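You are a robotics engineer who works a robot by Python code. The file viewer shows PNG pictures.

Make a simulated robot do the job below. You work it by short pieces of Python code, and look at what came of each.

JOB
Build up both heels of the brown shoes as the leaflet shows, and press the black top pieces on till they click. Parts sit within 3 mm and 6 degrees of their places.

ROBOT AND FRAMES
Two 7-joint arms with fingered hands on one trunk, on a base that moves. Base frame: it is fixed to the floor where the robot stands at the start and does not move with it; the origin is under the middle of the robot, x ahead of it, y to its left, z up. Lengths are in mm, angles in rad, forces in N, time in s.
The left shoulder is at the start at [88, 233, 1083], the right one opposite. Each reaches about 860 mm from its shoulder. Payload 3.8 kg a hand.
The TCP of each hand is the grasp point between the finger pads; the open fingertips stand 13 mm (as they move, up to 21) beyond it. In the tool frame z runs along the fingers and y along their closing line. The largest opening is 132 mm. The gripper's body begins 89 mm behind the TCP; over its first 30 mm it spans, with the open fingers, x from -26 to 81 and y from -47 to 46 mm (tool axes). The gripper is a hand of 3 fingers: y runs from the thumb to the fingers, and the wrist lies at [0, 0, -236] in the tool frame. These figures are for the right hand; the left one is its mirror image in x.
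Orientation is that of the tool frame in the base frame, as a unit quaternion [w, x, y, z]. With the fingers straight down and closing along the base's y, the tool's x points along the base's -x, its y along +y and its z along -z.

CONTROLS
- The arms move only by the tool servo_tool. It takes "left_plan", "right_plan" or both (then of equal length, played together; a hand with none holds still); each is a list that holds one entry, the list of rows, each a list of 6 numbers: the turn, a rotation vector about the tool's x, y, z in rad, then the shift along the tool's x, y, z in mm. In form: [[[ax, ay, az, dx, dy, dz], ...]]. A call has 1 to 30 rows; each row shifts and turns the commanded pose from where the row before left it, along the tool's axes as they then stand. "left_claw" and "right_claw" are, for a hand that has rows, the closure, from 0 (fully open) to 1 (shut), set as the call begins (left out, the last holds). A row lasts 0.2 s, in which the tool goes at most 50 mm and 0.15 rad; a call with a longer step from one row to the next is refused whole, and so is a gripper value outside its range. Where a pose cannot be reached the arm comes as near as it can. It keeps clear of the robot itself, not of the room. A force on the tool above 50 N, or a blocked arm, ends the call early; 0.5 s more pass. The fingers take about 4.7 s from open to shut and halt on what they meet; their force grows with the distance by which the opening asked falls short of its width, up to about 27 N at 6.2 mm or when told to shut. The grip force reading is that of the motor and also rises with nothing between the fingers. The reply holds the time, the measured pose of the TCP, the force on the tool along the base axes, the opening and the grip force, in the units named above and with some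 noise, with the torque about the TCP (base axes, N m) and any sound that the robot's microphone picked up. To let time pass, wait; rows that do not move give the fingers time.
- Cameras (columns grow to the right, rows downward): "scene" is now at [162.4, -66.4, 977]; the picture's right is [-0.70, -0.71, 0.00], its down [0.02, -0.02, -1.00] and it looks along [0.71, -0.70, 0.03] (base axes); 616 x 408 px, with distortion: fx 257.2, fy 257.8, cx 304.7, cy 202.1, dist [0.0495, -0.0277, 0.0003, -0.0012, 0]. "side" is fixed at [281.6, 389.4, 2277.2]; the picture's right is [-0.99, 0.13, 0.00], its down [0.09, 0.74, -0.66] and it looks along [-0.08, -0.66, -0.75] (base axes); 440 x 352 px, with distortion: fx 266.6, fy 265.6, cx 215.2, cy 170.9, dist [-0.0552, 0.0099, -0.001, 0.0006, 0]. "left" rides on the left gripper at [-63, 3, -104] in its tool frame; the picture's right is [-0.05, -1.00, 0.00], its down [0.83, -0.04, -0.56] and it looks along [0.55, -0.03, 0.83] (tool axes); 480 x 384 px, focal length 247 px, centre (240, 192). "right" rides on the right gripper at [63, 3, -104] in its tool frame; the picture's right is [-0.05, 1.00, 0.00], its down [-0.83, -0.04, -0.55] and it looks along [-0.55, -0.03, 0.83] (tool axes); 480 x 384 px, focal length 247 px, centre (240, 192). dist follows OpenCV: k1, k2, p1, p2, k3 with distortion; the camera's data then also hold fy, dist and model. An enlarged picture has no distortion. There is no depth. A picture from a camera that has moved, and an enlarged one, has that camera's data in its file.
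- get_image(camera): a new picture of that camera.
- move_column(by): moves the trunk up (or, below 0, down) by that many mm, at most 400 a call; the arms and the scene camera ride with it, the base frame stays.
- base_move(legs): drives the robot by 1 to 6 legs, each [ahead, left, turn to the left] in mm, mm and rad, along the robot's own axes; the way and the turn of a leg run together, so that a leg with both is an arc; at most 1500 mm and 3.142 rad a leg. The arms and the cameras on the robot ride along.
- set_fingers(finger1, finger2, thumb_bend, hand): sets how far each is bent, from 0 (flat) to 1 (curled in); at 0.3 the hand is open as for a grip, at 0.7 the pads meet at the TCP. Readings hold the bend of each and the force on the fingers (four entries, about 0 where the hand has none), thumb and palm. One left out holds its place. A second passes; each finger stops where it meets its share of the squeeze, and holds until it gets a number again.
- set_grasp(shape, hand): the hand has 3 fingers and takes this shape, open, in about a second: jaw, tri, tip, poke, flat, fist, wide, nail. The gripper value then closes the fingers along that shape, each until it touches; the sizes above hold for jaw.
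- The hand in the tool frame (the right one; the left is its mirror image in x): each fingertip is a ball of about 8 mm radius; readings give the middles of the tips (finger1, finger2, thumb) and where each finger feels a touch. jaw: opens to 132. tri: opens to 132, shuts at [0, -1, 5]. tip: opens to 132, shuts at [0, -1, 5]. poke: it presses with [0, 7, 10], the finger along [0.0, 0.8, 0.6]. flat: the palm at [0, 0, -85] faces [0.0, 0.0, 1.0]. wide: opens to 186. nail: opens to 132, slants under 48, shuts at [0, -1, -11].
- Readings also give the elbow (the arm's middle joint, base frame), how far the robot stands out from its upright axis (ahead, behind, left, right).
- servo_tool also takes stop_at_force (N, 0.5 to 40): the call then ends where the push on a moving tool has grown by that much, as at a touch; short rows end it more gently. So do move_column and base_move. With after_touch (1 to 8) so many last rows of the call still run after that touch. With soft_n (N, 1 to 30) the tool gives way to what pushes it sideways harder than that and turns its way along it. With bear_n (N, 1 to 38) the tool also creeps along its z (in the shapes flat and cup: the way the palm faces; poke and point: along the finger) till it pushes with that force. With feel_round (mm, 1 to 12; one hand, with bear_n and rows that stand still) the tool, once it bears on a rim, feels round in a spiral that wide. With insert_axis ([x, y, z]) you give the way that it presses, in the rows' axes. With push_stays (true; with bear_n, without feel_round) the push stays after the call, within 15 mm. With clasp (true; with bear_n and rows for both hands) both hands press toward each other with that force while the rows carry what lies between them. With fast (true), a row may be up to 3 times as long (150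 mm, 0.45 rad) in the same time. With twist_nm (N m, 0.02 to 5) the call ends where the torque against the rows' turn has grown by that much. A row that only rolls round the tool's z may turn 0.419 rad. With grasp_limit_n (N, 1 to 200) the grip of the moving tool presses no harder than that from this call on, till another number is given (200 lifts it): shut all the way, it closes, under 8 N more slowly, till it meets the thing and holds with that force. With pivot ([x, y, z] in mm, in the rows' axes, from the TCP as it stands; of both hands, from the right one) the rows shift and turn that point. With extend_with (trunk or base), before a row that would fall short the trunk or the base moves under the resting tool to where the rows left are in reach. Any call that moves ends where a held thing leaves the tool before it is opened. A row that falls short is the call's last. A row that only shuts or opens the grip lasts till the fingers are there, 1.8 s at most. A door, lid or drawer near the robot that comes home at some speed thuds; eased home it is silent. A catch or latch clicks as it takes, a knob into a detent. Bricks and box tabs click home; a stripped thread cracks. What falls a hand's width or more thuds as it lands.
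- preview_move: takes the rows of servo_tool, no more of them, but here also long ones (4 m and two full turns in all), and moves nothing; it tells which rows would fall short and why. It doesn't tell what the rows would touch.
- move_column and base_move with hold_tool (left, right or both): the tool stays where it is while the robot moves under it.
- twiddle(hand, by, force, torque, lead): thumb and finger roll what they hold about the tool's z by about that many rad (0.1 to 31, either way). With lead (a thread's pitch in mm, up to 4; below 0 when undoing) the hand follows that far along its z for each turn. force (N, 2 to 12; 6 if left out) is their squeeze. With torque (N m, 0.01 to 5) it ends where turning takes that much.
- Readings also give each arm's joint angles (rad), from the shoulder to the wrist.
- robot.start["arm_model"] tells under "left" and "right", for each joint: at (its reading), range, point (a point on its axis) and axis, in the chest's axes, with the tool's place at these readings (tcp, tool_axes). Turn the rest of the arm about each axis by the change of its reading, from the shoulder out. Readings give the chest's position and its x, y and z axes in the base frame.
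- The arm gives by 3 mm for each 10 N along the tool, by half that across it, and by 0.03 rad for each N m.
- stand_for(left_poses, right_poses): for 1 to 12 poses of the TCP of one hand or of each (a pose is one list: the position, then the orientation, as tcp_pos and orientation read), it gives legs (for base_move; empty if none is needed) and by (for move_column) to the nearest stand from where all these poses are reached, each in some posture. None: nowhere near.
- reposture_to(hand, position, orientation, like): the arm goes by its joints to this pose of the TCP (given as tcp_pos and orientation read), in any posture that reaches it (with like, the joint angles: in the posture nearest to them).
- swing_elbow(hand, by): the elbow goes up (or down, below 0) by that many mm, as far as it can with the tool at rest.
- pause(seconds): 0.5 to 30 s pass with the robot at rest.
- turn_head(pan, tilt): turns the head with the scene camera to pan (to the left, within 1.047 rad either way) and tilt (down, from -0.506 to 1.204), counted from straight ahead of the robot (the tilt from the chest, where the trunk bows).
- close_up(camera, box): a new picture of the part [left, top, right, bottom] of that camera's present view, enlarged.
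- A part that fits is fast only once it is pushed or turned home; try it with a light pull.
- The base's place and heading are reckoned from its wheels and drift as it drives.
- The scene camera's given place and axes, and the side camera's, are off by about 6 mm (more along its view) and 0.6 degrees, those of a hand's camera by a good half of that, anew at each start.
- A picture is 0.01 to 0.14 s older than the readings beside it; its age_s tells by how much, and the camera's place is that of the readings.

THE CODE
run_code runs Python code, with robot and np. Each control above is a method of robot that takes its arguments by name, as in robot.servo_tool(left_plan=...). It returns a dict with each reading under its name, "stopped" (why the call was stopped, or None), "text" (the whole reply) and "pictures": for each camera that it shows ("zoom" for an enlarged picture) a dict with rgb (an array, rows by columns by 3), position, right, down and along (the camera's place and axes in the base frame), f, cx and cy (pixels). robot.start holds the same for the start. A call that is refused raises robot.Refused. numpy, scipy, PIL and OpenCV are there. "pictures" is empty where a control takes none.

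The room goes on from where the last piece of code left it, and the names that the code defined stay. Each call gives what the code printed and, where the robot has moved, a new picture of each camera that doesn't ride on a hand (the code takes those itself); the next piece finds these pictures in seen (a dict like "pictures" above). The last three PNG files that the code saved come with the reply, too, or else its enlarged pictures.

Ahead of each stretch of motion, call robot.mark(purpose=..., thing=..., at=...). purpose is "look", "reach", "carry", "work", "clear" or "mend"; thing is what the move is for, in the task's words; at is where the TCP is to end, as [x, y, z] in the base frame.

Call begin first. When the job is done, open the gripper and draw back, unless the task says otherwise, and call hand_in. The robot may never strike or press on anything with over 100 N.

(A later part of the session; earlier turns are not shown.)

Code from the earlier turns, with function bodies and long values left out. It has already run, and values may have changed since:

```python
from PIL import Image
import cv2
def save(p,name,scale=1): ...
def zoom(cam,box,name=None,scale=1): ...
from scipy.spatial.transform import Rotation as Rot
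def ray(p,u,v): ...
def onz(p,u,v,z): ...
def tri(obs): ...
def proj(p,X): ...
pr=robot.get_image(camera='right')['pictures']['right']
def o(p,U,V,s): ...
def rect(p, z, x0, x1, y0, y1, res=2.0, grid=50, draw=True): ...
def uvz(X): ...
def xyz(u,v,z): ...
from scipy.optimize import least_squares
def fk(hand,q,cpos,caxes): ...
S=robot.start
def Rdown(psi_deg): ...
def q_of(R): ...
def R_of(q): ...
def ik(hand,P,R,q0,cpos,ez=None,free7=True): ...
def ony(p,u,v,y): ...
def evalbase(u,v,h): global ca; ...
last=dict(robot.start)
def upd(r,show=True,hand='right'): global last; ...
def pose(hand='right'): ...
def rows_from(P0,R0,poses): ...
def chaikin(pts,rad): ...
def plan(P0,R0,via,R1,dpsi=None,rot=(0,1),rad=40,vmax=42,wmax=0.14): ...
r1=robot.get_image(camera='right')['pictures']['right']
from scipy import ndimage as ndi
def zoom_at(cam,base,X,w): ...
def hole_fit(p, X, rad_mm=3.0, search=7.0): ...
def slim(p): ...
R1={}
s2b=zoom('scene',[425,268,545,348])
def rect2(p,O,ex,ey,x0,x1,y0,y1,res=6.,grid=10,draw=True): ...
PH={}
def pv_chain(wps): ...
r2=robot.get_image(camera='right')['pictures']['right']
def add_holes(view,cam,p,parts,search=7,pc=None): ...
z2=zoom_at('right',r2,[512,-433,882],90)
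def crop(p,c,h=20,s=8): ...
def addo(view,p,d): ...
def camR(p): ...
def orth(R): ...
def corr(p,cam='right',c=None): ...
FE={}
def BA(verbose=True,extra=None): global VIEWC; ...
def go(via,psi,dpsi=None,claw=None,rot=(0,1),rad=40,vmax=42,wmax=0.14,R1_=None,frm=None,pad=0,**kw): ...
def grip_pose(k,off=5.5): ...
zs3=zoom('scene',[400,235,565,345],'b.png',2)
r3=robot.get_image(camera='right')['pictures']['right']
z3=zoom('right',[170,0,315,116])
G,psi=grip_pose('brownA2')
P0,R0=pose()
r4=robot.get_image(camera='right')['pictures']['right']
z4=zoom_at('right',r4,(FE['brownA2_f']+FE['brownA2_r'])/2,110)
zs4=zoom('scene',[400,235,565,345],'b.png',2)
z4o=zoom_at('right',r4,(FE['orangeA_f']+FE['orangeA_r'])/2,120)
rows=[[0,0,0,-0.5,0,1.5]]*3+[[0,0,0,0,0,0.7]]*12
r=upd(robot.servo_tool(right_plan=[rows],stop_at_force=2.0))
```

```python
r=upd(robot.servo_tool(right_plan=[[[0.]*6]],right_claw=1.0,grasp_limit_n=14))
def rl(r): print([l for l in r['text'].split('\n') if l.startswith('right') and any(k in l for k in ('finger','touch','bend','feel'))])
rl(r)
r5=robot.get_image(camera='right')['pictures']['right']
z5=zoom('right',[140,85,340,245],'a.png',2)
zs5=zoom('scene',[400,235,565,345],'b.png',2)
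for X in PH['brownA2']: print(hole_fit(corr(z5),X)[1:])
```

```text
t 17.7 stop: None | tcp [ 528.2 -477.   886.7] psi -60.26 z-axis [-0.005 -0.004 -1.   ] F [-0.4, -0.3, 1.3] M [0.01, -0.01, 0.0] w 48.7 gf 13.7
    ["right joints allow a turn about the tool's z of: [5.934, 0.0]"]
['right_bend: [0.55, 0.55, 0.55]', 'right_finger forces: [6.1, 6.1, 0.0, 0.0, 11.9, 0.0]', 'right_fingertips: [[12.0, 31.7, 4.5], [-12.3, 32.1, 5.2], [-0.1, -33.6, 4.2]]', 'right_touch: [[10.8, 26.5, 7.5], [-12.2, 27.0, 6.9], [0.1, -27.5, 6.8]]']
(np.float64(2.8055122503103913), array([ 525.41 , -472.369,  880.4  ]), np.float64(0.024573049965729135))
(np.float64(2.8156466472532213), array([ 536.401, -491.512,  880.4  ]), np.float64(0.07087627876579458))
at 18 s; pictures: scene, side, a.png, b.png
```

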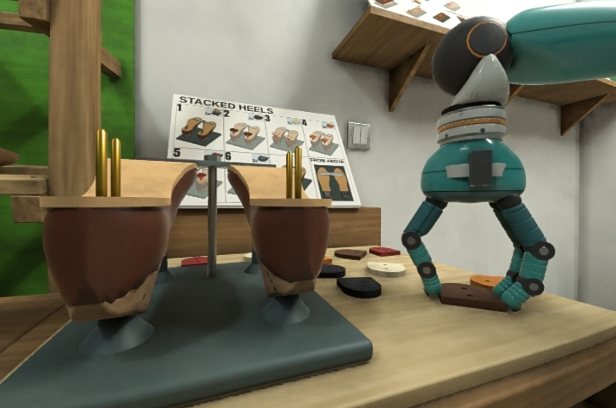

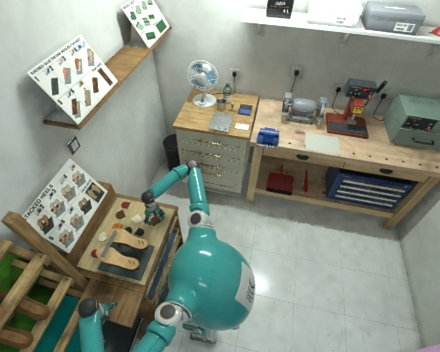

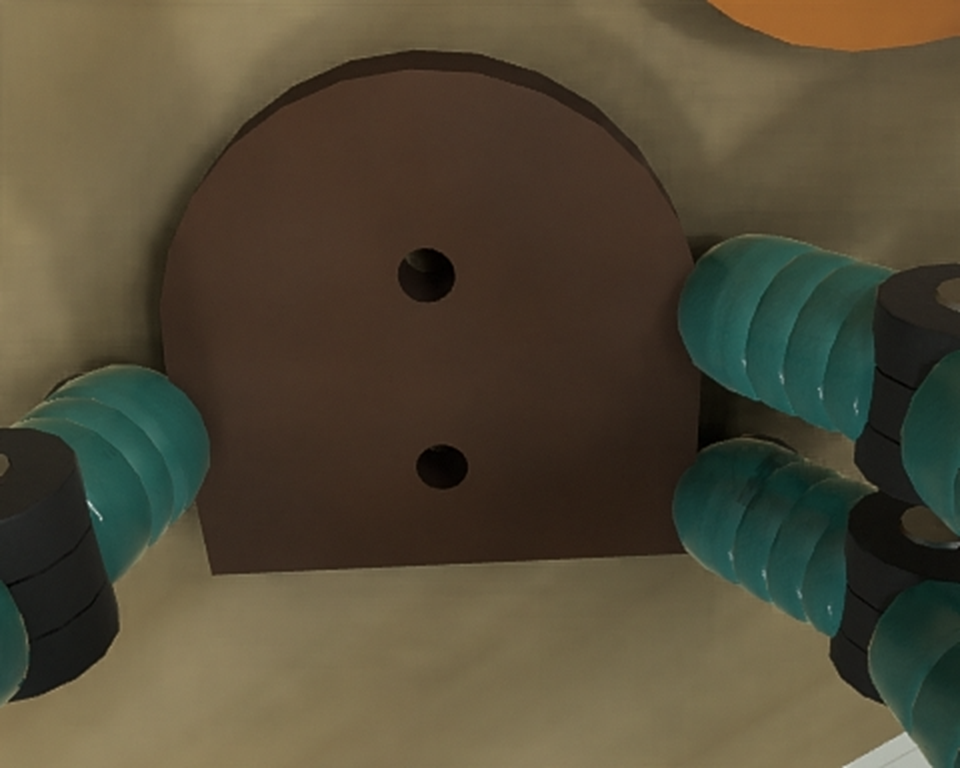

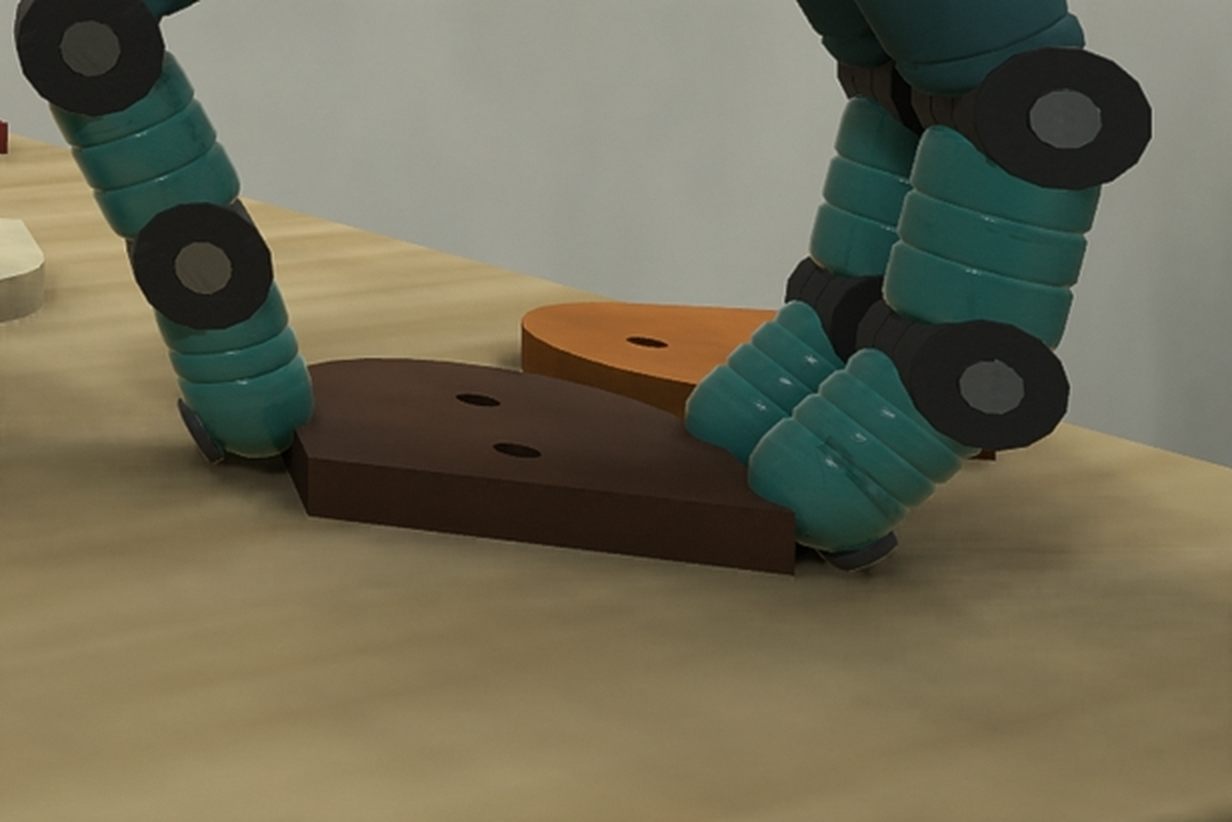

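```python
def toolcam(p):
    # corrected hand camera expressed in the tool frame
    q=dict(p); q['position']=TC_P; q['right'],q['down'],q['along']=TC_R[:,0],TC_R[:,1],TC_R[:,2]; return corr(q)
P,R=pose(); TC_P=R.T@(r5['position']-P); TC_R=orth(R.T@camR(r5)); print(TC_P,TC_R)
P_,R_=np.array(S['right_tcp_pos']),R_of(S['right_orientation']); print(R_.T@(pr['position']-P_),R_.T@camR(pr))
def inhand(z,zt=7.0):
    t=toolcam(z); out=[]
    for x in (-5.5,16.5):
        uv,rad,Xw,sd=hole_fit(t,np.array([x,-0.5,zt])); out.append((uv,rad,Xw,sd)); print('   hole',uv.round(2),round(rad,3),Xw.round(2),round(sd,3))
    return out
h5=inhand(z5)
HL=(FE['pegL_f']+FE['pegL_r'])/2; HR=(FE['pegR_f']+FE['pegR_r'])/2
robot.mark(purpose='carry',thing='first brown heel lift',at=[628,-184,993])
r=upd(robot.servo_tool(right_plan=[[[0,0,0,0,0,-d] for d in (3,6,8,8)]])); rl(r)
z6=zoom('right',[140,85,340,245],'a.png',2); h6=inhand(z6)
zs6=zoom('scene',[400,215,565,325],'b.png',2)
```

```text
[  62.97     3.954 -104.097] [[-0.051 -0.831 -0.554]
 [ 0.999 -0.041 -0.031]
 [ 0.003 -0.555  0.832]]
[  64.985    4.43  -103.43 ] [[-0.053 -0.831 -0.553]
 [ 0.999 -0.044 -0.03 ]
 [ 0.    -0.554  0.832]]
   hole [221.1  233.66] 2.825 [-5.84  0.03  7.  ] 0.026
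   hole [213.22 137.93] 2.834 [16.39 -0.01  7.  ] 0.071
t 18.9 stop: None | tcp [ 529.1 -474.5  911.1] psi -60.26 z-axis [-0.005 -0.001 -1.   ] F [-0.4, -0.3, -0.5] M [-0.01, 0.01, 0.05] w 48.7 gf 13.5
    ["right joints allow a turn about the tool's z of: [5.934, 0.0]"]
['right_bend: [0.56, 0.56, 0.55]', 'right_finger forces: [6.0, 6.2, 0.0, 0.0, 11.2, 0.0]', 'right_fingertips: [[12.0, 31.7, 4.5], [-12.3, 32.1, 5.2], [-0.1, -33.6, 4.2]]', 'right_touch: [[10.0, 26.1, 7.4], [-12.3, 27.7, 7.1], [0.4, -28.1, 7.3]]']
   hole [219.74 233.3 ] 2.78 [-5.73 -0.26  7.  ] 0.264
   hole [211.86 137.5 ] 2.831 [16.49 -0.27  7.  ] 0.048
at 19 s; pictures: scene, side, a.png, b.png
```

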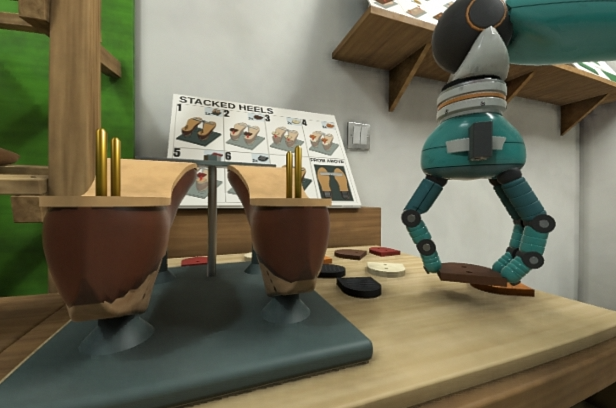

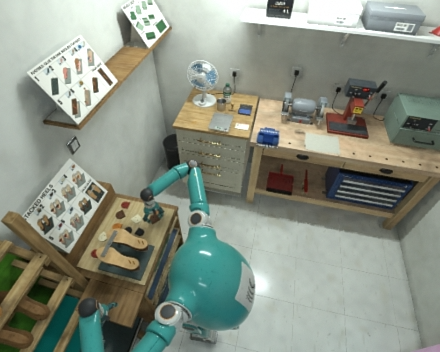

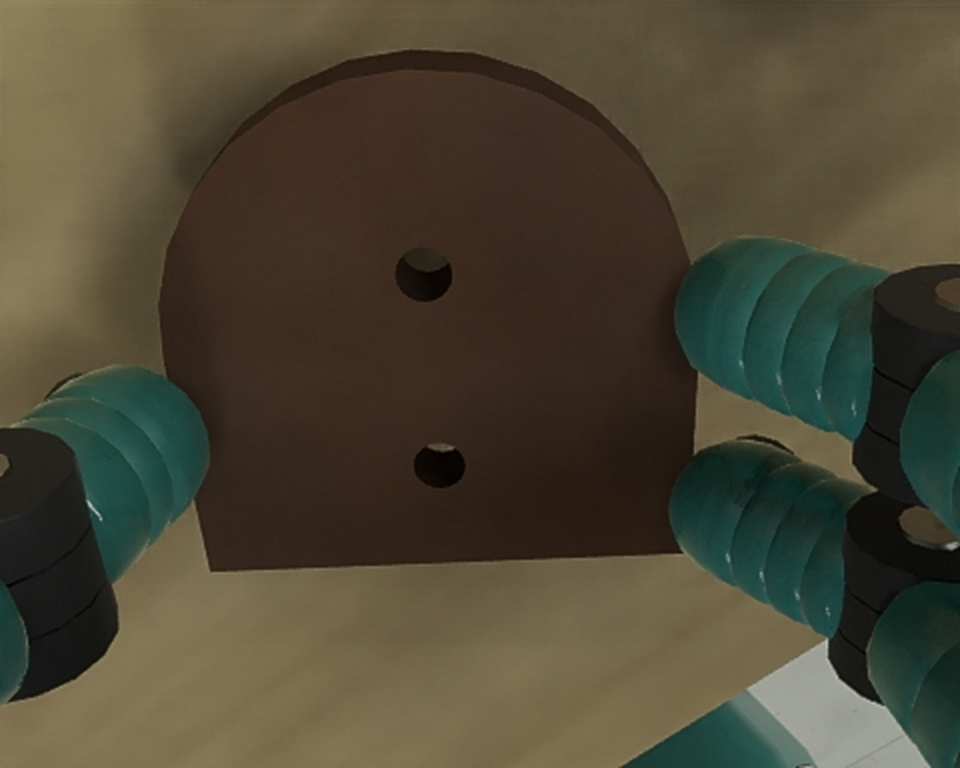

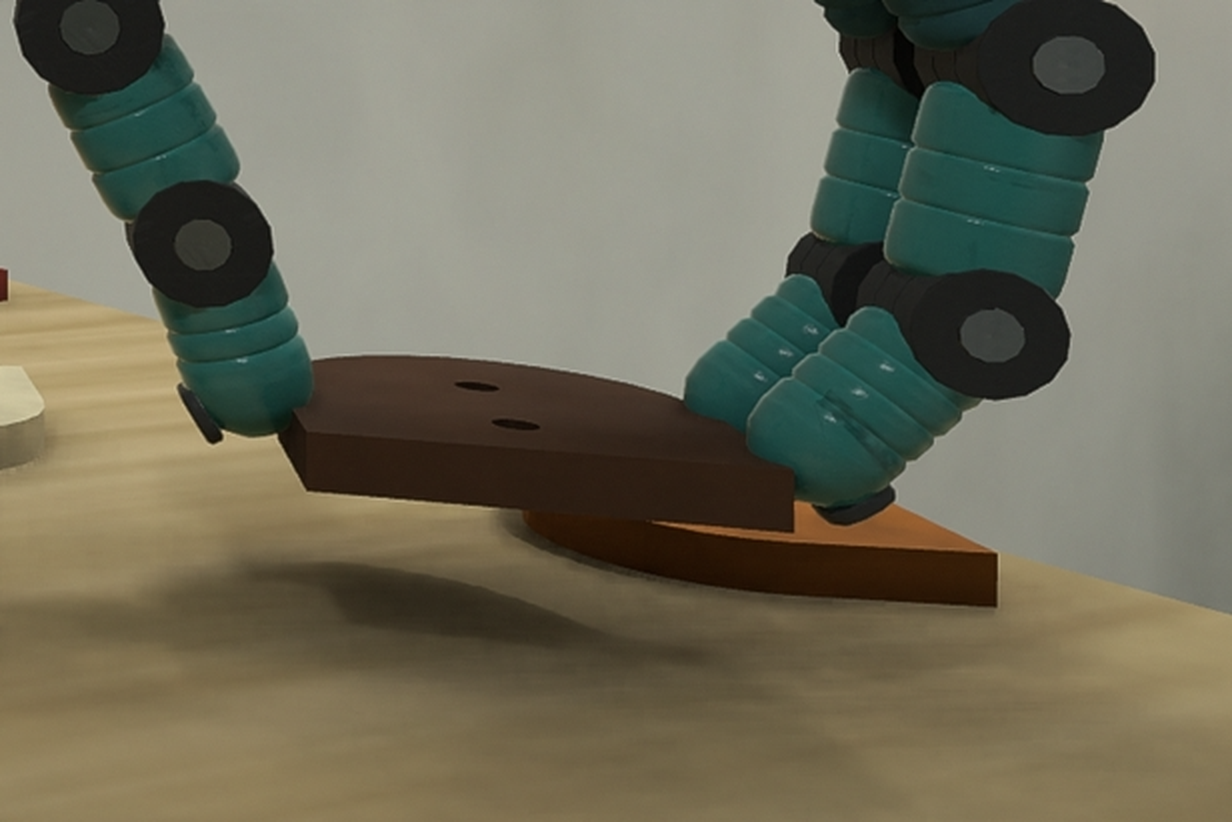

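```python
TC_P=np.array([63.2,3.3,-104.1])
al=np.array([-0.554,-0.029,0.832]); al/=np.linalg.norm(al); rt=np.array([al[1],-al[0],0]); rt/=np.linalg.norm(rt); TC_R=np.stack([rt,np.cross(al,rt),al],1); print(TC_R)
def campose(p):
    R=orth(camR(p))@TC_R.T; return np.array(p['position'])-R@TC_P,R
def desc(P,R): return '%s psi %.2f z %s'%(P.round(2),np.degrees(np.arctan2(R[1,0],R[0,0])),(R[:2,2]*1e3).round(1))
for n,p,t in (('r0',pr,[303.1,-318.6,1132.6]),('r1',r1,[440.3,-477.7,1132.1]),('r2',r2,[510.3,-428.3,989.6]),('r3',r3,[507.5,-424.6,906]),('r4',r4,[528.1,-478.6,892.6]),('r5',r5,[528.2,-477,886.7]),('r6',z6,[529.1,-474.5,911.1])):
    P,R=campose(p); print(n,desc(P,R),(t-P).round(2))
for p in (s2b,zs3,zs4,zs5,zs6): print(p['position'],p['along']*1e3,p['right']*1e3)
print(robot.preview_move(right_plan=[[[0.]*6]])['text'])
```

```text
[[-0.052 -0.831 -0.554]
 [ 0.999 -0.043 -0.029]
 [ 0.    -0.555  0.832]]
r0 [ 301.25 -317.53 1131.89] psi -179.90 z [ 1.4 -0.4] [ 1.85 -1.07  0.71]
r1 [ 439.65 -476.73 1133.26] psi 159.21 z [ 2.2 -1.1] [ 0.65 -0.97 -1.16]
r2 [ 507.55 -427.72  989.33] psi -59.21 z [0.7 0.9] [ 2.75 -0.58  0.27]
r3 [ 506.78 -424.5   906.11] psi -59.84 z [-0.2  1.9] [ 0.72 -0.1  -0.11]
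r4 [ 528.36 -477.73  892.59] psi -60.26 z [-4.4 -4.3] [-0.26 -0.87  0.01]
r5 [ 527.71 -477.04  886.69] psi -60.21 z [-2.4 -3.2] [0.49 0.04 0.01]
r6 [ 528.89 -475.45  910.54] psi -60.23 z [-2.8 -2.4] [0.21 0.95 0.56]
[ 431.6 -168.8  974.3] [ 756.2 -654.4    1.8] [-654.4 -756.2    0. ]
[ 431.5 -168.8  974. ] [ 756.2 -654.3    1.8] [-654.3 -756.2    0. ]
[ 431.7 -168.8  974. ] [ 756.2 -654.3    1.7] [-654.3 -756.2    0.1]
[ 431.6 -168.8  974.2] [ 756.2 -654.3    1.8] [-654.3 -756.2    0. ]
[ 431.6 -168.8  974.2] [ 756.2 -654.3    1.7] [-654.3 -756.2    0. ]
every row is in reach
right fingertips at the last pose, as now bent (base frame): [[506.0, -503.0, 906.0], [494.0, -482.0, 906.0], [558.0, -459.0, 907.0]]
at 19 s; pictures: scene, side
```

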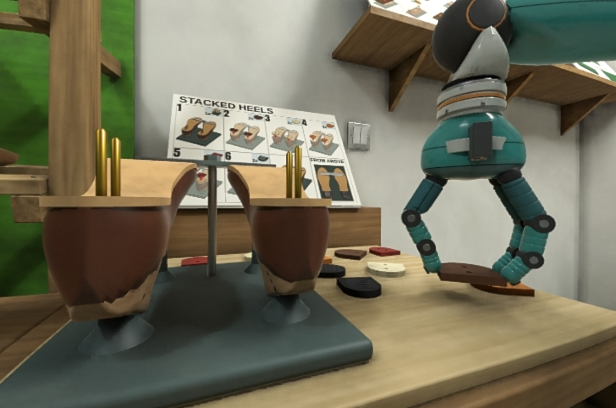

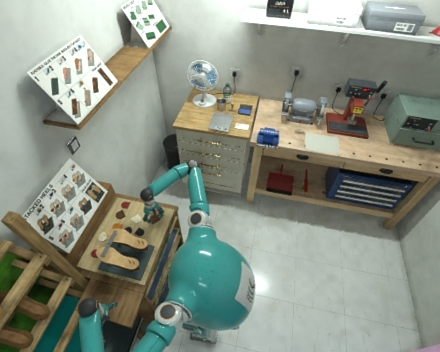

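```python
def pose(hand='right'):
    global cur
    if hand!='right': return np.array(last[hand+'_tcp_pos'],float),R_of(last[hand+'_orientation'])
    cur=robot.get_image(camera='right')['pictures']['right']; return campose(cur)
r=go([xyz(668,-250,1050),xyz(676,-8,1050)],158.9,dpsi=-141,rot=(0.05,0.95),rad=80); rl(r)
r7=cur; save(r7,'a.png',2.5)
z7=zoom('right',[140,85,340,245]); h7=inhand(z7)
t=[];Z7={}
for k in ('pegR_r','pegR_f','pegL_r','pegL_f'):
    z=zoom_at('right',corr(r7),FE[k],80); Z7[k]=z; c=proj(corr(z),FE[k]); print(k,c); t.append(crop(z,c,40,4))
Image.fromarray(np.hstack(t)).save('b.png')
zs7=zoom('scene',[90,70,300,210],'c.png',2)
```

```text
t 23.0 stop: stopped in row 19 (right hand): the held thing left the tool; the commanded pose is now the measured one | tcp [ 621.5 -265.5 1050.1] psi 161.00 z-axis [-0.001 -0.008 -1.   ] F [-0.5, 0.0, 0.4] M [0.02, 0.01, -0.01] w 22.0 gf 0.1
    ["right joints allow a turn about the tool's z of: [3.316, -2.967]", 'stopped in row 19 (right hand): the held thing left the tool; the commanded pose is now the measured one']
    rows 20 err [-11.116 -21.105  -0.304] [-0.32  0.04  2.24] q [2.423, 0.99, -1.272, 1.909, 2.096, -1.698, -0.091]
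['right_bend: [0.64, 0.64, 0.64]', 'right_finger forces: [0.0, 0.0, 0.0, 0.1, 0.0, 0.1]', 'right_fingertips: [[12.6, 17.9, 5.0], [-12.0, 18.9, 5.0], [-0.4, -17.7, 3.5]]']
   hole [224.53 259.55] 3.432 [-12.48  -0.1    7.  ] 0.542
   hole [221.36 150.73] 2.715 [13.79  1.    7.  ] 0.58
pegR_r [237.736 193.378]
pegR_f [241.166 198.248]
pegL_r [242.42  196.864]
pegL_f [243.828 194.944]
at 24 s; pictures: scene, side, a.png, b.png, c.png
```

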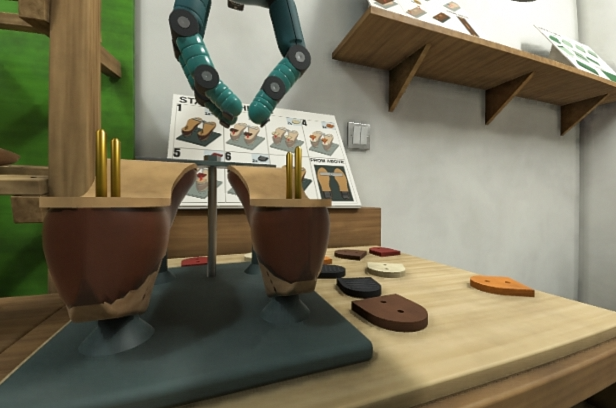

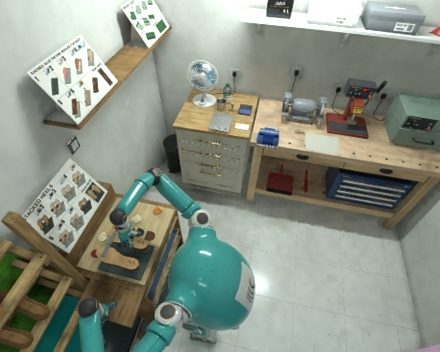

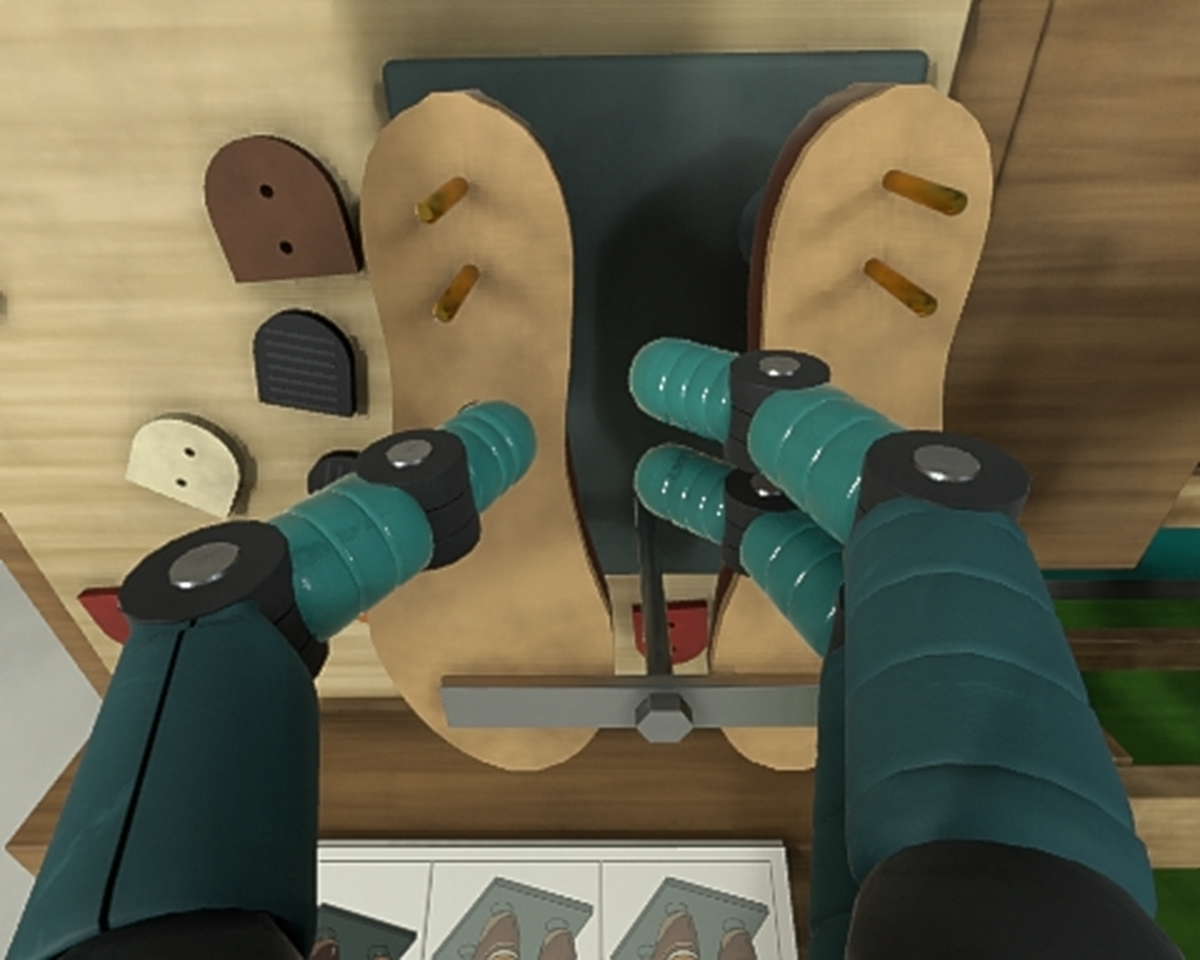

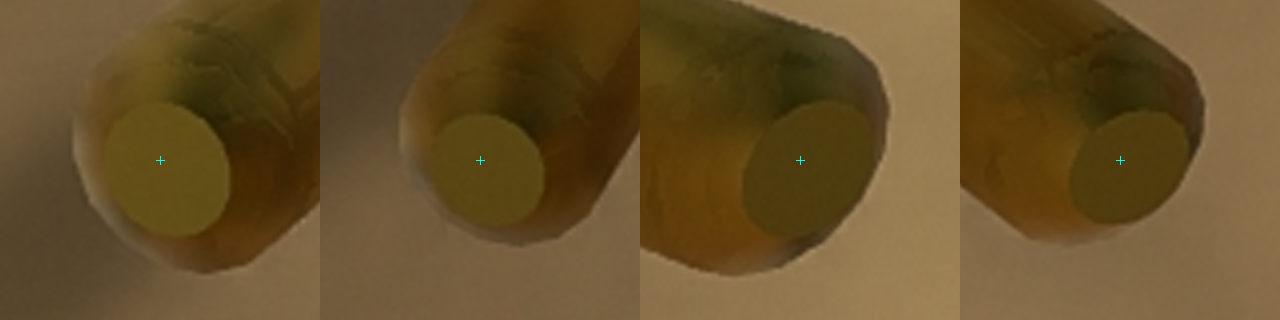

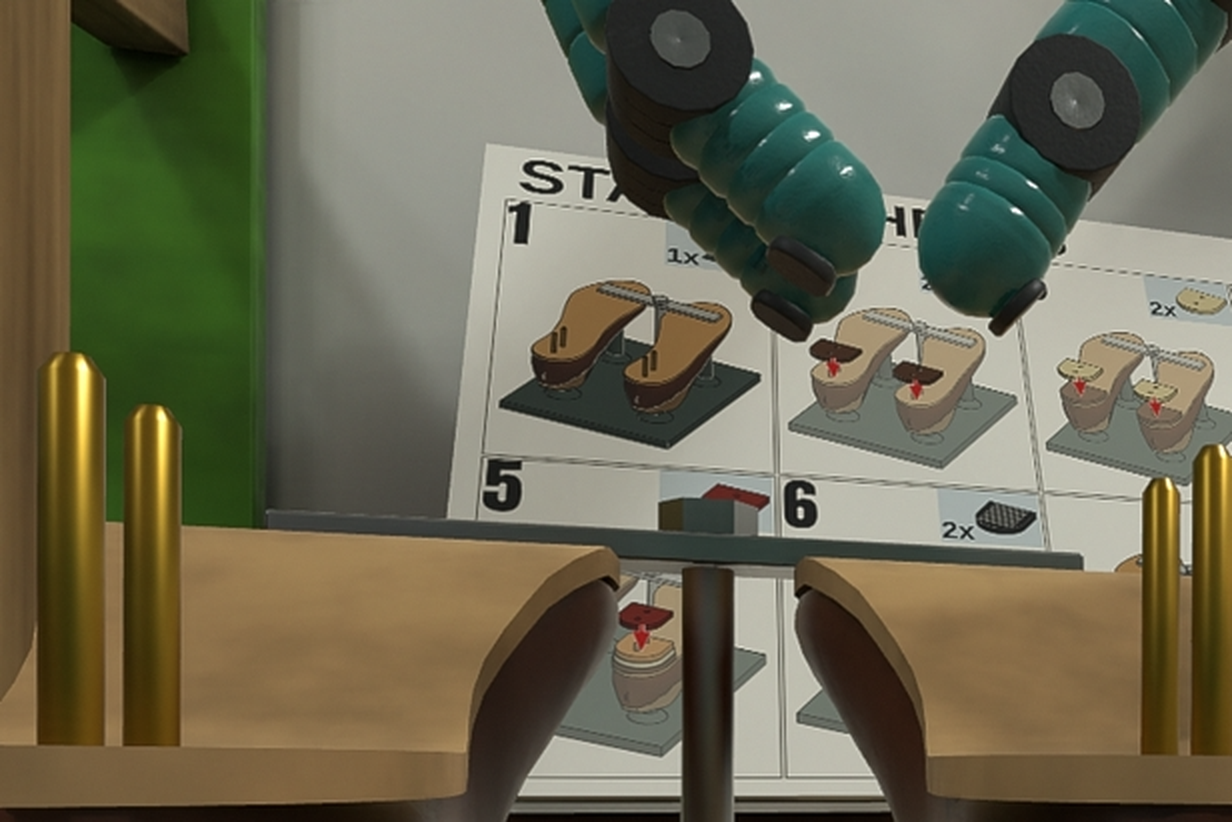

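```python
print([l for l in r['text'].split('\n') if not l.startswith(('left','right'))])
for k,d in (('pegR_r',(8,9)),('pegR_f',(8,10)),('pegL_r',(8,9)),('pegL_f',(9.5,7.5))):
    c=proj(corr(Z7[k]),FE[k]); addo('r7',Z7[k],{k:(c[0]+d[0]/4,c[1]+d[1]/4)})
z7c=zoom_at('right',corr(r7),PH['creamA'][0],80); add_holes('r7','right',z7c,['creamA'],pc=corr(z7c))
P6,R6=campose(z6)
def sidev(zp,P,R,x,y0=-60,y1=60,z0=-50,z1=22,res=8): return rect2(corr(zp,'scene'),P+x*R[:,0],-R[:,2],R[:,1],-z1,-z0,y0,y1,res,5)
Image.fromarray(np.hstack([sidev(zs6,P6,R6,-12,15,65,-35,20,14),sidev(zs6,P6,R6,0,-65,-15,-35,20,14)])).save('a.png')
P7,R7=campose(r7); zs7b=zoom('scene',[150,0,345,130])
Image.fromarray(np.hstack([sidev(zs7b,P7,R7,12,0,70,-90,20,9),sidev(zs7b,P7,R7,0,-70,0,-90,20,9)])).save('b.png')
z7b=zoom('right',[35,45,195,173]); Image.fromarray(rect(corr(z7b),880.4,500,680,-480,-320,5,10)).save('c.png')
z7r=zoom('right',[230,220,310,284])
```

```text
['clock: 23.0', 'trunk travel left (down, up): [-373.0, 108.0]', 'robot x, y, heading: [267.9, -73.1, -0.366]', 'stands out: [448.0, 280.0, 603.0, 405.0]', 'chest position: [309.4, -88.3, 1072.4]', 'chest axes: [[0.8337, -0.3161, -0.4528], [0.3543, 0.9351, -0.0004], [0.4236, -0.1601, 0.8916]]', 'head pan, tilt: [-0.351, -0.002]', 'stopped in row 19 (right hand): the held thing left the tool; the commanded pose is now the measured one']
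r7 creamA f [ 0.324 -0.341] 2.79 0.03 True
r7 creamA r [ 0.249 -0.27 ] 2.81 0.02 True
at 24 s; pictures: a.png, b.png, c.png
```

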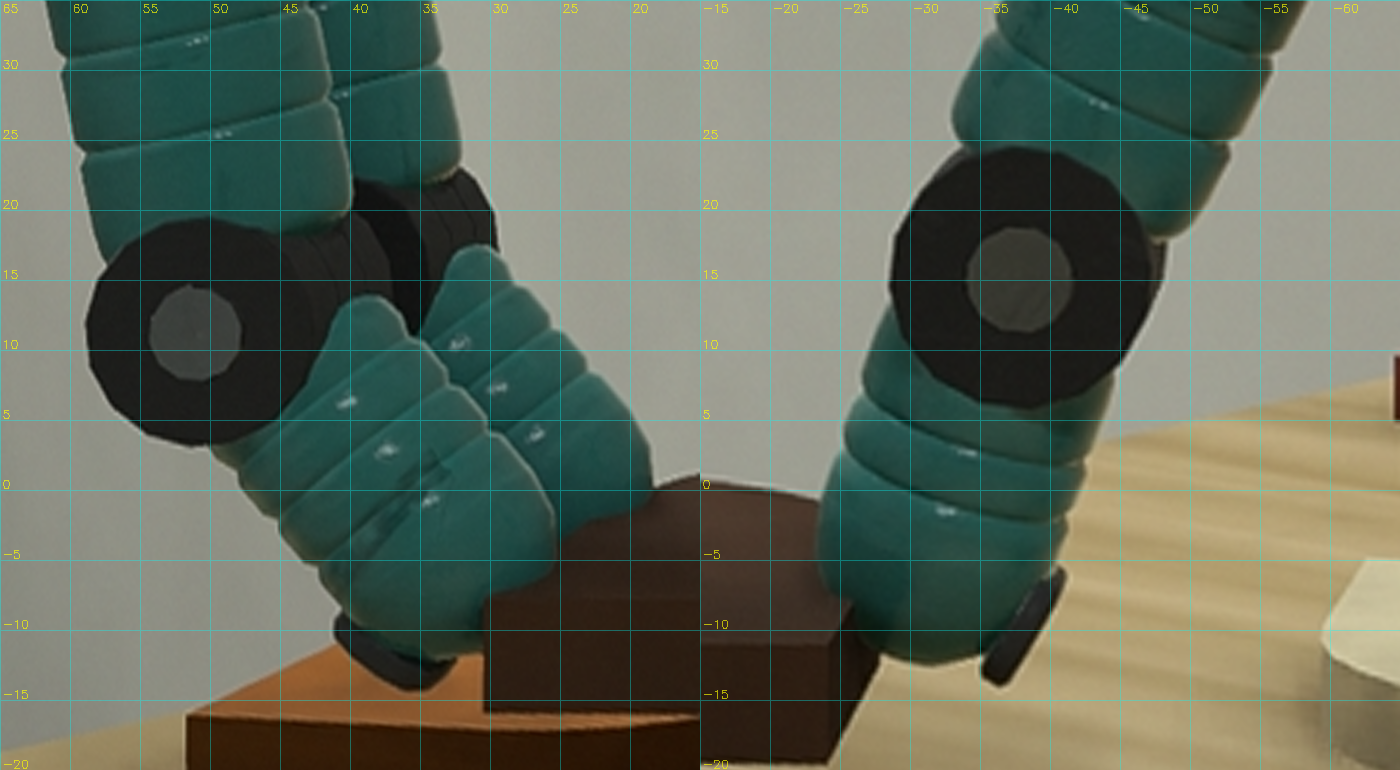

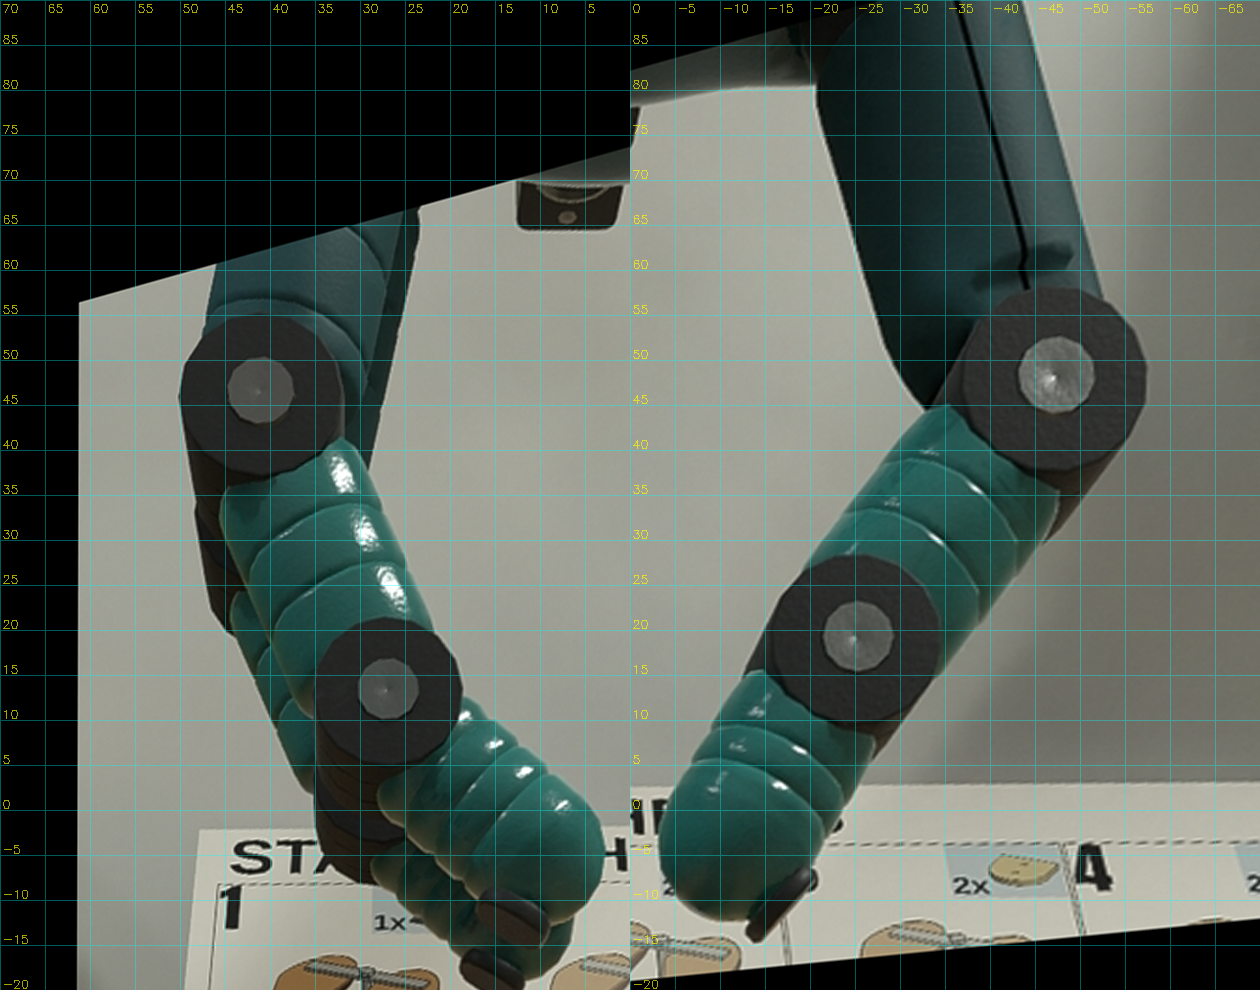

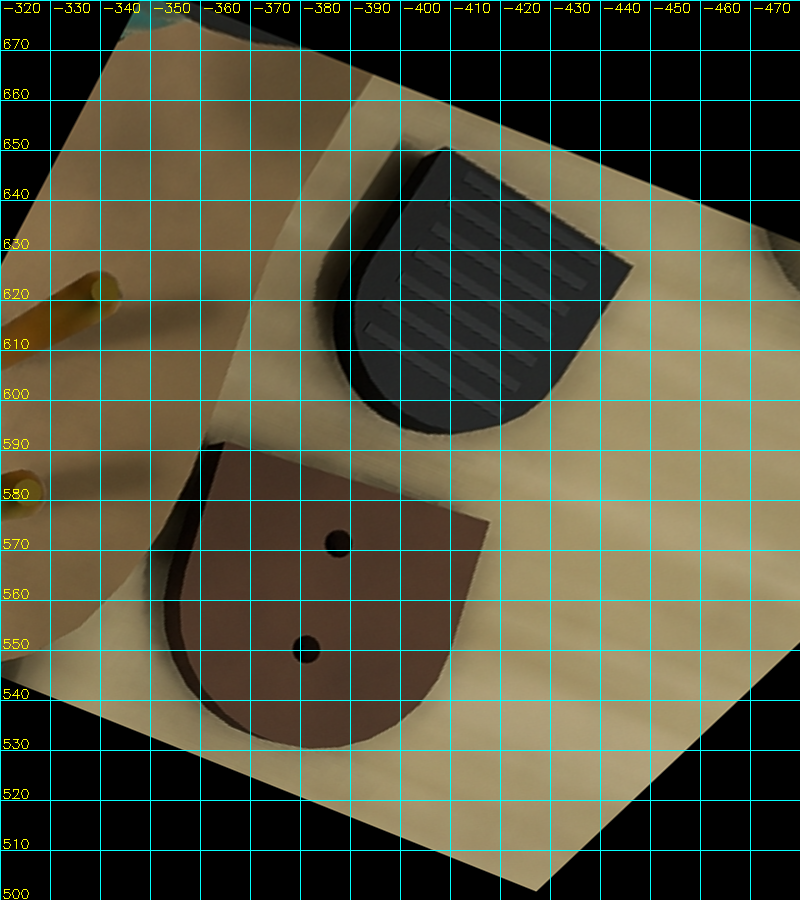

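```python
ZT=[880.4,0.4]; BA(False)
RAD=dict(brown=27.5,cream=26.125,orange=24.75,red=23.375,black=22.0); FL=24.2; CC=-3.0
def model_pts(col):
    R=RAD[col]; P=[];N=[];T=[]
    for y in np.linspace(-R+2,R-4,24): P.append([FL,y]);N.append([1,0]);T.append(0)
    for s in (1,-1):
        for x in np.linspace(CC+1,FL-1,18): P.append([x,s*R]);N.append([0,s]);T.append(1 if s>0 else 2)
    for a in np.radians(np.linspace(92,268,60)): P.append([CC+(R-.08)*np.cos(a),(R-.08)*np.sin(a)]);N.append([np.cos(a),np.sin(a)]);T.append(3)
    if col!='black':
        for j,x in enumerate((11,-11)):
            for a in np.linspace(0,2*np.pi,30,endpoint=False): P.append([x+2.79*np.cos(a),2.79*np.sin(a)]);N.append([-np.cos(a),-np.sin(a)]);T.append(4+j)
    z=np.zeros((len(P),1)); return np.hstack([P,z]),np.hstack([N,z]),np.array(T)
def fit_part(p,col,O,Rm,free=(0,1,2,3,4,5),wins=(3.,1.2,0.6,0.5),name=None,prior=None):
    """pose of the top face (x to the flat edge, z up out of the face) in the frame of p"""
    Pm,Nm,T=model_pts(col); img=ndi.gaussian_filter(np.asarray(p['rgb'],float),(0.6,0.6,0)); H,W=img.shape[:2]
    teal=(img[...,1]>img[...,0]*1.35+4)&(img[...,2]>img[...,0]*1.25+4); teal=ndi.binary_dilation(ndi.binary_opening(teal,iterations=1),iterations=4)
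    O=np.array(O,float); free=list(free)
    def samp(uv): return np.stack([ndi.map_coordinates(img[...,c],[uv[...,1]-.5,uv[...,0]-.5],order=1,mode='nearest') for c in range(3)],-1)
    for win in wins:
        ts=np.linspace(-win,win,61); X=O+(Pm[:,None]+ts[None,:,None]*Nm[:,None])@Rm.T; uv=proj(p,X)
        v=samp(uv); g=np.linalg.norm(np.gradient(v,axis=1),axis=2)/(ts[1]-ts[0]); gl=g/(np.linalg.norm(v,axis=2)+15)
        bad=ndi.map_coordinates(teal.astype(float),[uv[:,25:36,1],uv[:,25:36,0]],order=0,mode='constant',cval=1).max(1)>0
        E=[];I=[]
        for i in range(len(Pm)):
            if bad[i]: continue
            pk=[j for j in range(2,59) if g[i,j]>=g[i,j-1] and g[i,j]>g[i,j+1] and gl[i,j]>0.3]
            if not pk: continue
            j=pk[0]; hw=max(2,int(0.3/(ts[1]-ts[0]))); j=max(0,j-hw)+int(np.argmax(g[i,max(0,j-hw):j+hw+1]))
            m=np.abs(np.arange(61)-j)<=hw*1.5; w=np.clip(g[i]-.5*g[i,j],0,None)*m
            t=(ts*w).sum()/w.sum(); E.append(proj(p,O+Rm@(Pm[i]+t*Nm[i]))); I.append(i)
        E=np.array(E);I=np.array(I)
        D=np.array(p['along'])+((E[:,:1]-p['cx'])*np.array(p['right'])+(E[:,1:]-p['cy'])*np.array(p['down']))/p['f']; C=np.array(p['position'])
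        def full(x): y=np.zeros(6); y[free]=x; return O+Rm@y[:3],Rm@Rot.from_rotvec(y[3:]).as_matrix()
        def res(x):
            O2,R2=full(x); n=R2[:,2]; Xh=(C+D*(((O2-C)@n)/(D@n))[:,None]-O2)@R2
            return ((Xh-Pm[I])*Nm[I]).sum(1)
        s=least_squares(res,np.zeros(len(free)),loss='cauchy',f_scale=max(0.05,win/12),x_scale=np.array([1,1,1,.03,.03,.03])[free]); O,Rm=full(s.x)
    e=s.fun; info={int(t):(int((T[I]==t).sum()),round(float(np.median(e[T[I]==t])),3)) for t in np.unique(T[I])}
    if name:
        im=cv2.resize(np.clip(np.asarray(p['rgb'],float)*(1.6 if col=='black' else 1),0,255).astype(np.uint8),None,fx=2,fy=2,interpolation=cv2.INTER_CUBIC)
        for q,ee in zip(E,e): cv2.circle(im,(int(q[0]*2),int(q[1]*2)),1,(0,255,0) if abs(ee)<.2 else (255,0,0),-1)
        Image.fromarray(im).save(name)
    return O,Rm,round(float(np.median(np.abs(e))),3),info
RM0=np.diag([-1.,1,-1])
def held(z,col,name=None,O0=(5.5,-0.3,6.2),**kw):
    O,Rm,e,info=fit_part(toolcam(z),col,O0,RM0,name=name,**kw)
    print('   held',O.round(2),'rot(deg,tool)',np.degrees(Rot.from_matrix(Rm@RM0.T).as_rotvec()).round(2),e,info); return O,Rm
held(z5,'brown'); held(z6,'brown','a.png')
def Rpart(d): a=np.radians(d); return Rot.from_euler('z',a).as_matrix()
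print(fit_part(corr(z2),'brown',(FE['brownA_f']+FE['brownA_r'])/2,Rpart(120.5),free=(0,1,5))[2:])
for k,d in (('creamA',-53.1),('orangeA',-140.5),('redA',163.6)): print(k,fit_part(corr(R1[k]),k[:-1],(FE[k+'_f']+FE[k+'_r'])/2,Rpart(d),free=(0,1,5),wins=(2,1.2,1))[2:])
```

```text
rms 0.32 cost 17.1 zt 880.39+-0.40 odo [-2.907 -0.166  0.007]
right [ 5.974 -2.27  -1.576] [4.262 1.696 0.665] +- [1.017 1.019 1.383] [0.251 0.38  0.468]
scene [-6.334 -3.582 -5.989] [-1.039 -1.553  0.798] +- [0.665 1.626 0.775] [0.498 0.491 0.411]
  pegL_f [ 633.55 -185.65 1014.1 ] [0.4  0.3  0.44]
  pegL_r [ 613.01 -177.76 1014.09] [0.41 0.29 0.44]
  pegR_f [ 593.49 -290.29 1014.12] [0.26 0.21 0.44]
  pegR_r [ 572.94 -282.41 1014.12] [0.26 0.2  0.44]
   held [ 6.02 -0.41  5.67] rot(deg,tool) [ 0.39  0.59 -0.01] 0.037 {0: (24, -0.025), 1: (6, 0.006), 2: (8, 0.018), 3: (53, 0.002), 4: (30, -0.007), 5: (30, -0.005)}
   held [ 5.94 -0.71  6.12] rot(deg,tool) [-0.1   0.58  0.07] 0.036 {0: (24, -0.022), 1: (6, 0.003), 2: (7, -0.01), 3: (55, 0.006), 4: (30, -0.014), 5: (29, -0.02)}
(0.04, {0: (24, -0.147), 1: (18, 0.03), 2: (18, 0.033), 3: (49, 0.004), 4: (30, -0.02), 5: (30, -0.026)})
creamA (0.094, {0: (24, 0.039), 1: (18, 0.126), 2: (18, 0.167), 3: (60, 0.129), 4: (30, 0.032), 5: (30, -0.007)})
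orangeA (0.069, {0: (24, 0.049), 1: (4, 0.207), 2: (18, 0.084), 3: (46, 0.084), 4: (30, 0.005), 5: (30, 0.005)})
redA (0.056, {0: (24, 0.049), 1: (18, 0.048), 2: (18, 0.17), 3: (55, 0.042), 4: (30, -0.001), 5: (30, 0.018)})
at 24 s; pictures: a.png
```

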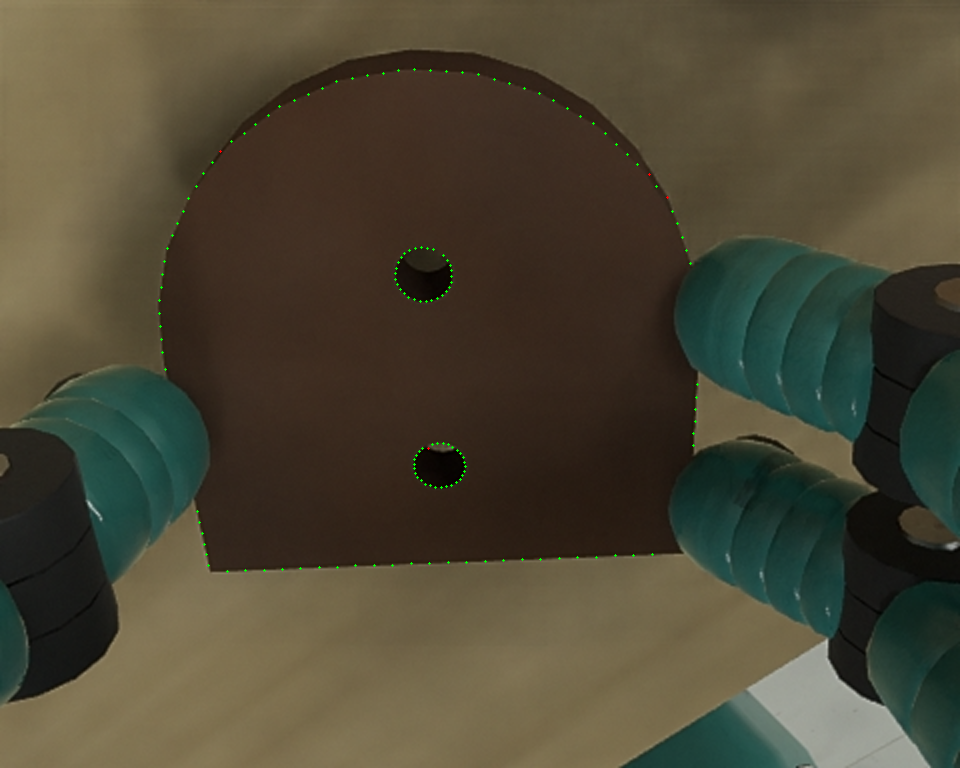

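```python
O,Rm,e,info=fit_part(corr(z7b),'brown',[560.8,-384.4,880.4],Rpart(-17),free=(0,1,5),wins=(2,1.2,1)); print(O,uvz(O),np.degrees(np.arctan2(Rm[1,0],Rm[0,0])),e,info)
FE['brownA3_f']=O+11*Rm[:,0]; FE['brownA3_r']=O-11*Rm[:,0]; PH['brownA3']=[FE['brownA3_f'],FE['brownA3_r']]
add_holes('r7','right',z7b,['brownA3'],pc=corr(z7b))
G,psi=grip_pose('brownA3'); print(G,uvz(G),psi)
robot.mark(purpose='mend',thing='dropped brown heel lift',at=[float(G[0]),float(G[1]),886])
r=upd(robot.set_grasp(shape='nail',hand='right')); rl(r)
zo=zoom('scene',[60,0,400,150]); Po,Ro=pose()
r=go([xyz(665,-198,1050),xyz(665,-198,930)],psi,claw=0.52,rad=35,vmax=25); rl(r)
P8,R8=pose(); zs8=zoom('scene',[325,150,550,300]); save(cur,'c.png',2)
Image.fromarray(np.hstack([sidev(zo,Po,Ro,12,20,90,-90,20,9),sidev(zo,Po,Ro,0,-90,-20,-90,20,9)])).save('a.png')
Image.fromarray(np.hstack([sidev(zs8,P8,R8,12,15,85,-70,20,10),sidev(zs8,P8,R8,0,-85,-15,-70,20,10)])).save('b.png')
```

```text
[ 560.635 -384.34   880.4  ] [ 659.73  -163.662  880.4  ] -17.076012262752375 0.082 {0: (24, -0.028), 1: (18, 0.194), 2: (18, 0.114), 3: (60, 0.073), 4: (30, 0.046), 5: (30, 0.024)}
r7 brownA3 f [ 0.111 -0.037] 2.76 0.04 True
r7 brownA3 r [ 0.031 -0.048] 2.77 0.03 True
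[ 566.069 -385.382  880.4  ] [ 665.184 -162.735  880.4  ] 162.92398773724773
t 24.6 stop: None | tcp [ 621.4 -265.9 1050.1] psi 161.00 z-axis [ 0.001 -0.006 -1.   ] F [0.7, 0.5, 0.7] M [0.0, 0.02, 0.02] w 132.2 gf 0.0
['right_bend: [0.35, 0.34, 0.32]', 'right_finger forces: [0.0, 0.0, 0.0, 0.0, 0.0, 0.0]', 'right_fingertips: [[11.9, 64.9, 9.6], [-12.2, 67.4, 8.2], [0.4, -71.4, 6.1]]']
t 27.4 stop: None | tcp [ 553.1 -418.6  929.7] psi 162.62 z-axis [ 0.002 -0.002 -1.   ] F [-0.2, -0.5, 0.3] M [0.01, 0.02, -0.02] w 63.1 gf 0.1
    ["right joints allow a turn about the tool's z of: [3.316, -2.618]"]
    rows 12 err [-0.655  0.078  0.838] [-0.11 -0.19 -0.24] q [2.08, 1.532, -1.318, 2.29, 1.88, -1.534, -0.401]
['right_bend: [0.52, 0.52, 0.42]', 'right_finger forces: [0.0, 0.0, 0.0, 0.0, 0.1, 0.0]', 'right_fingertips: [[11.5, 39.1, -0.9], [-12.1, 38.9, 0.3], [0.1, -40.7, -1.6]]']
at 27 s; pictures: scene, side, c.png, a.png, b.png
```

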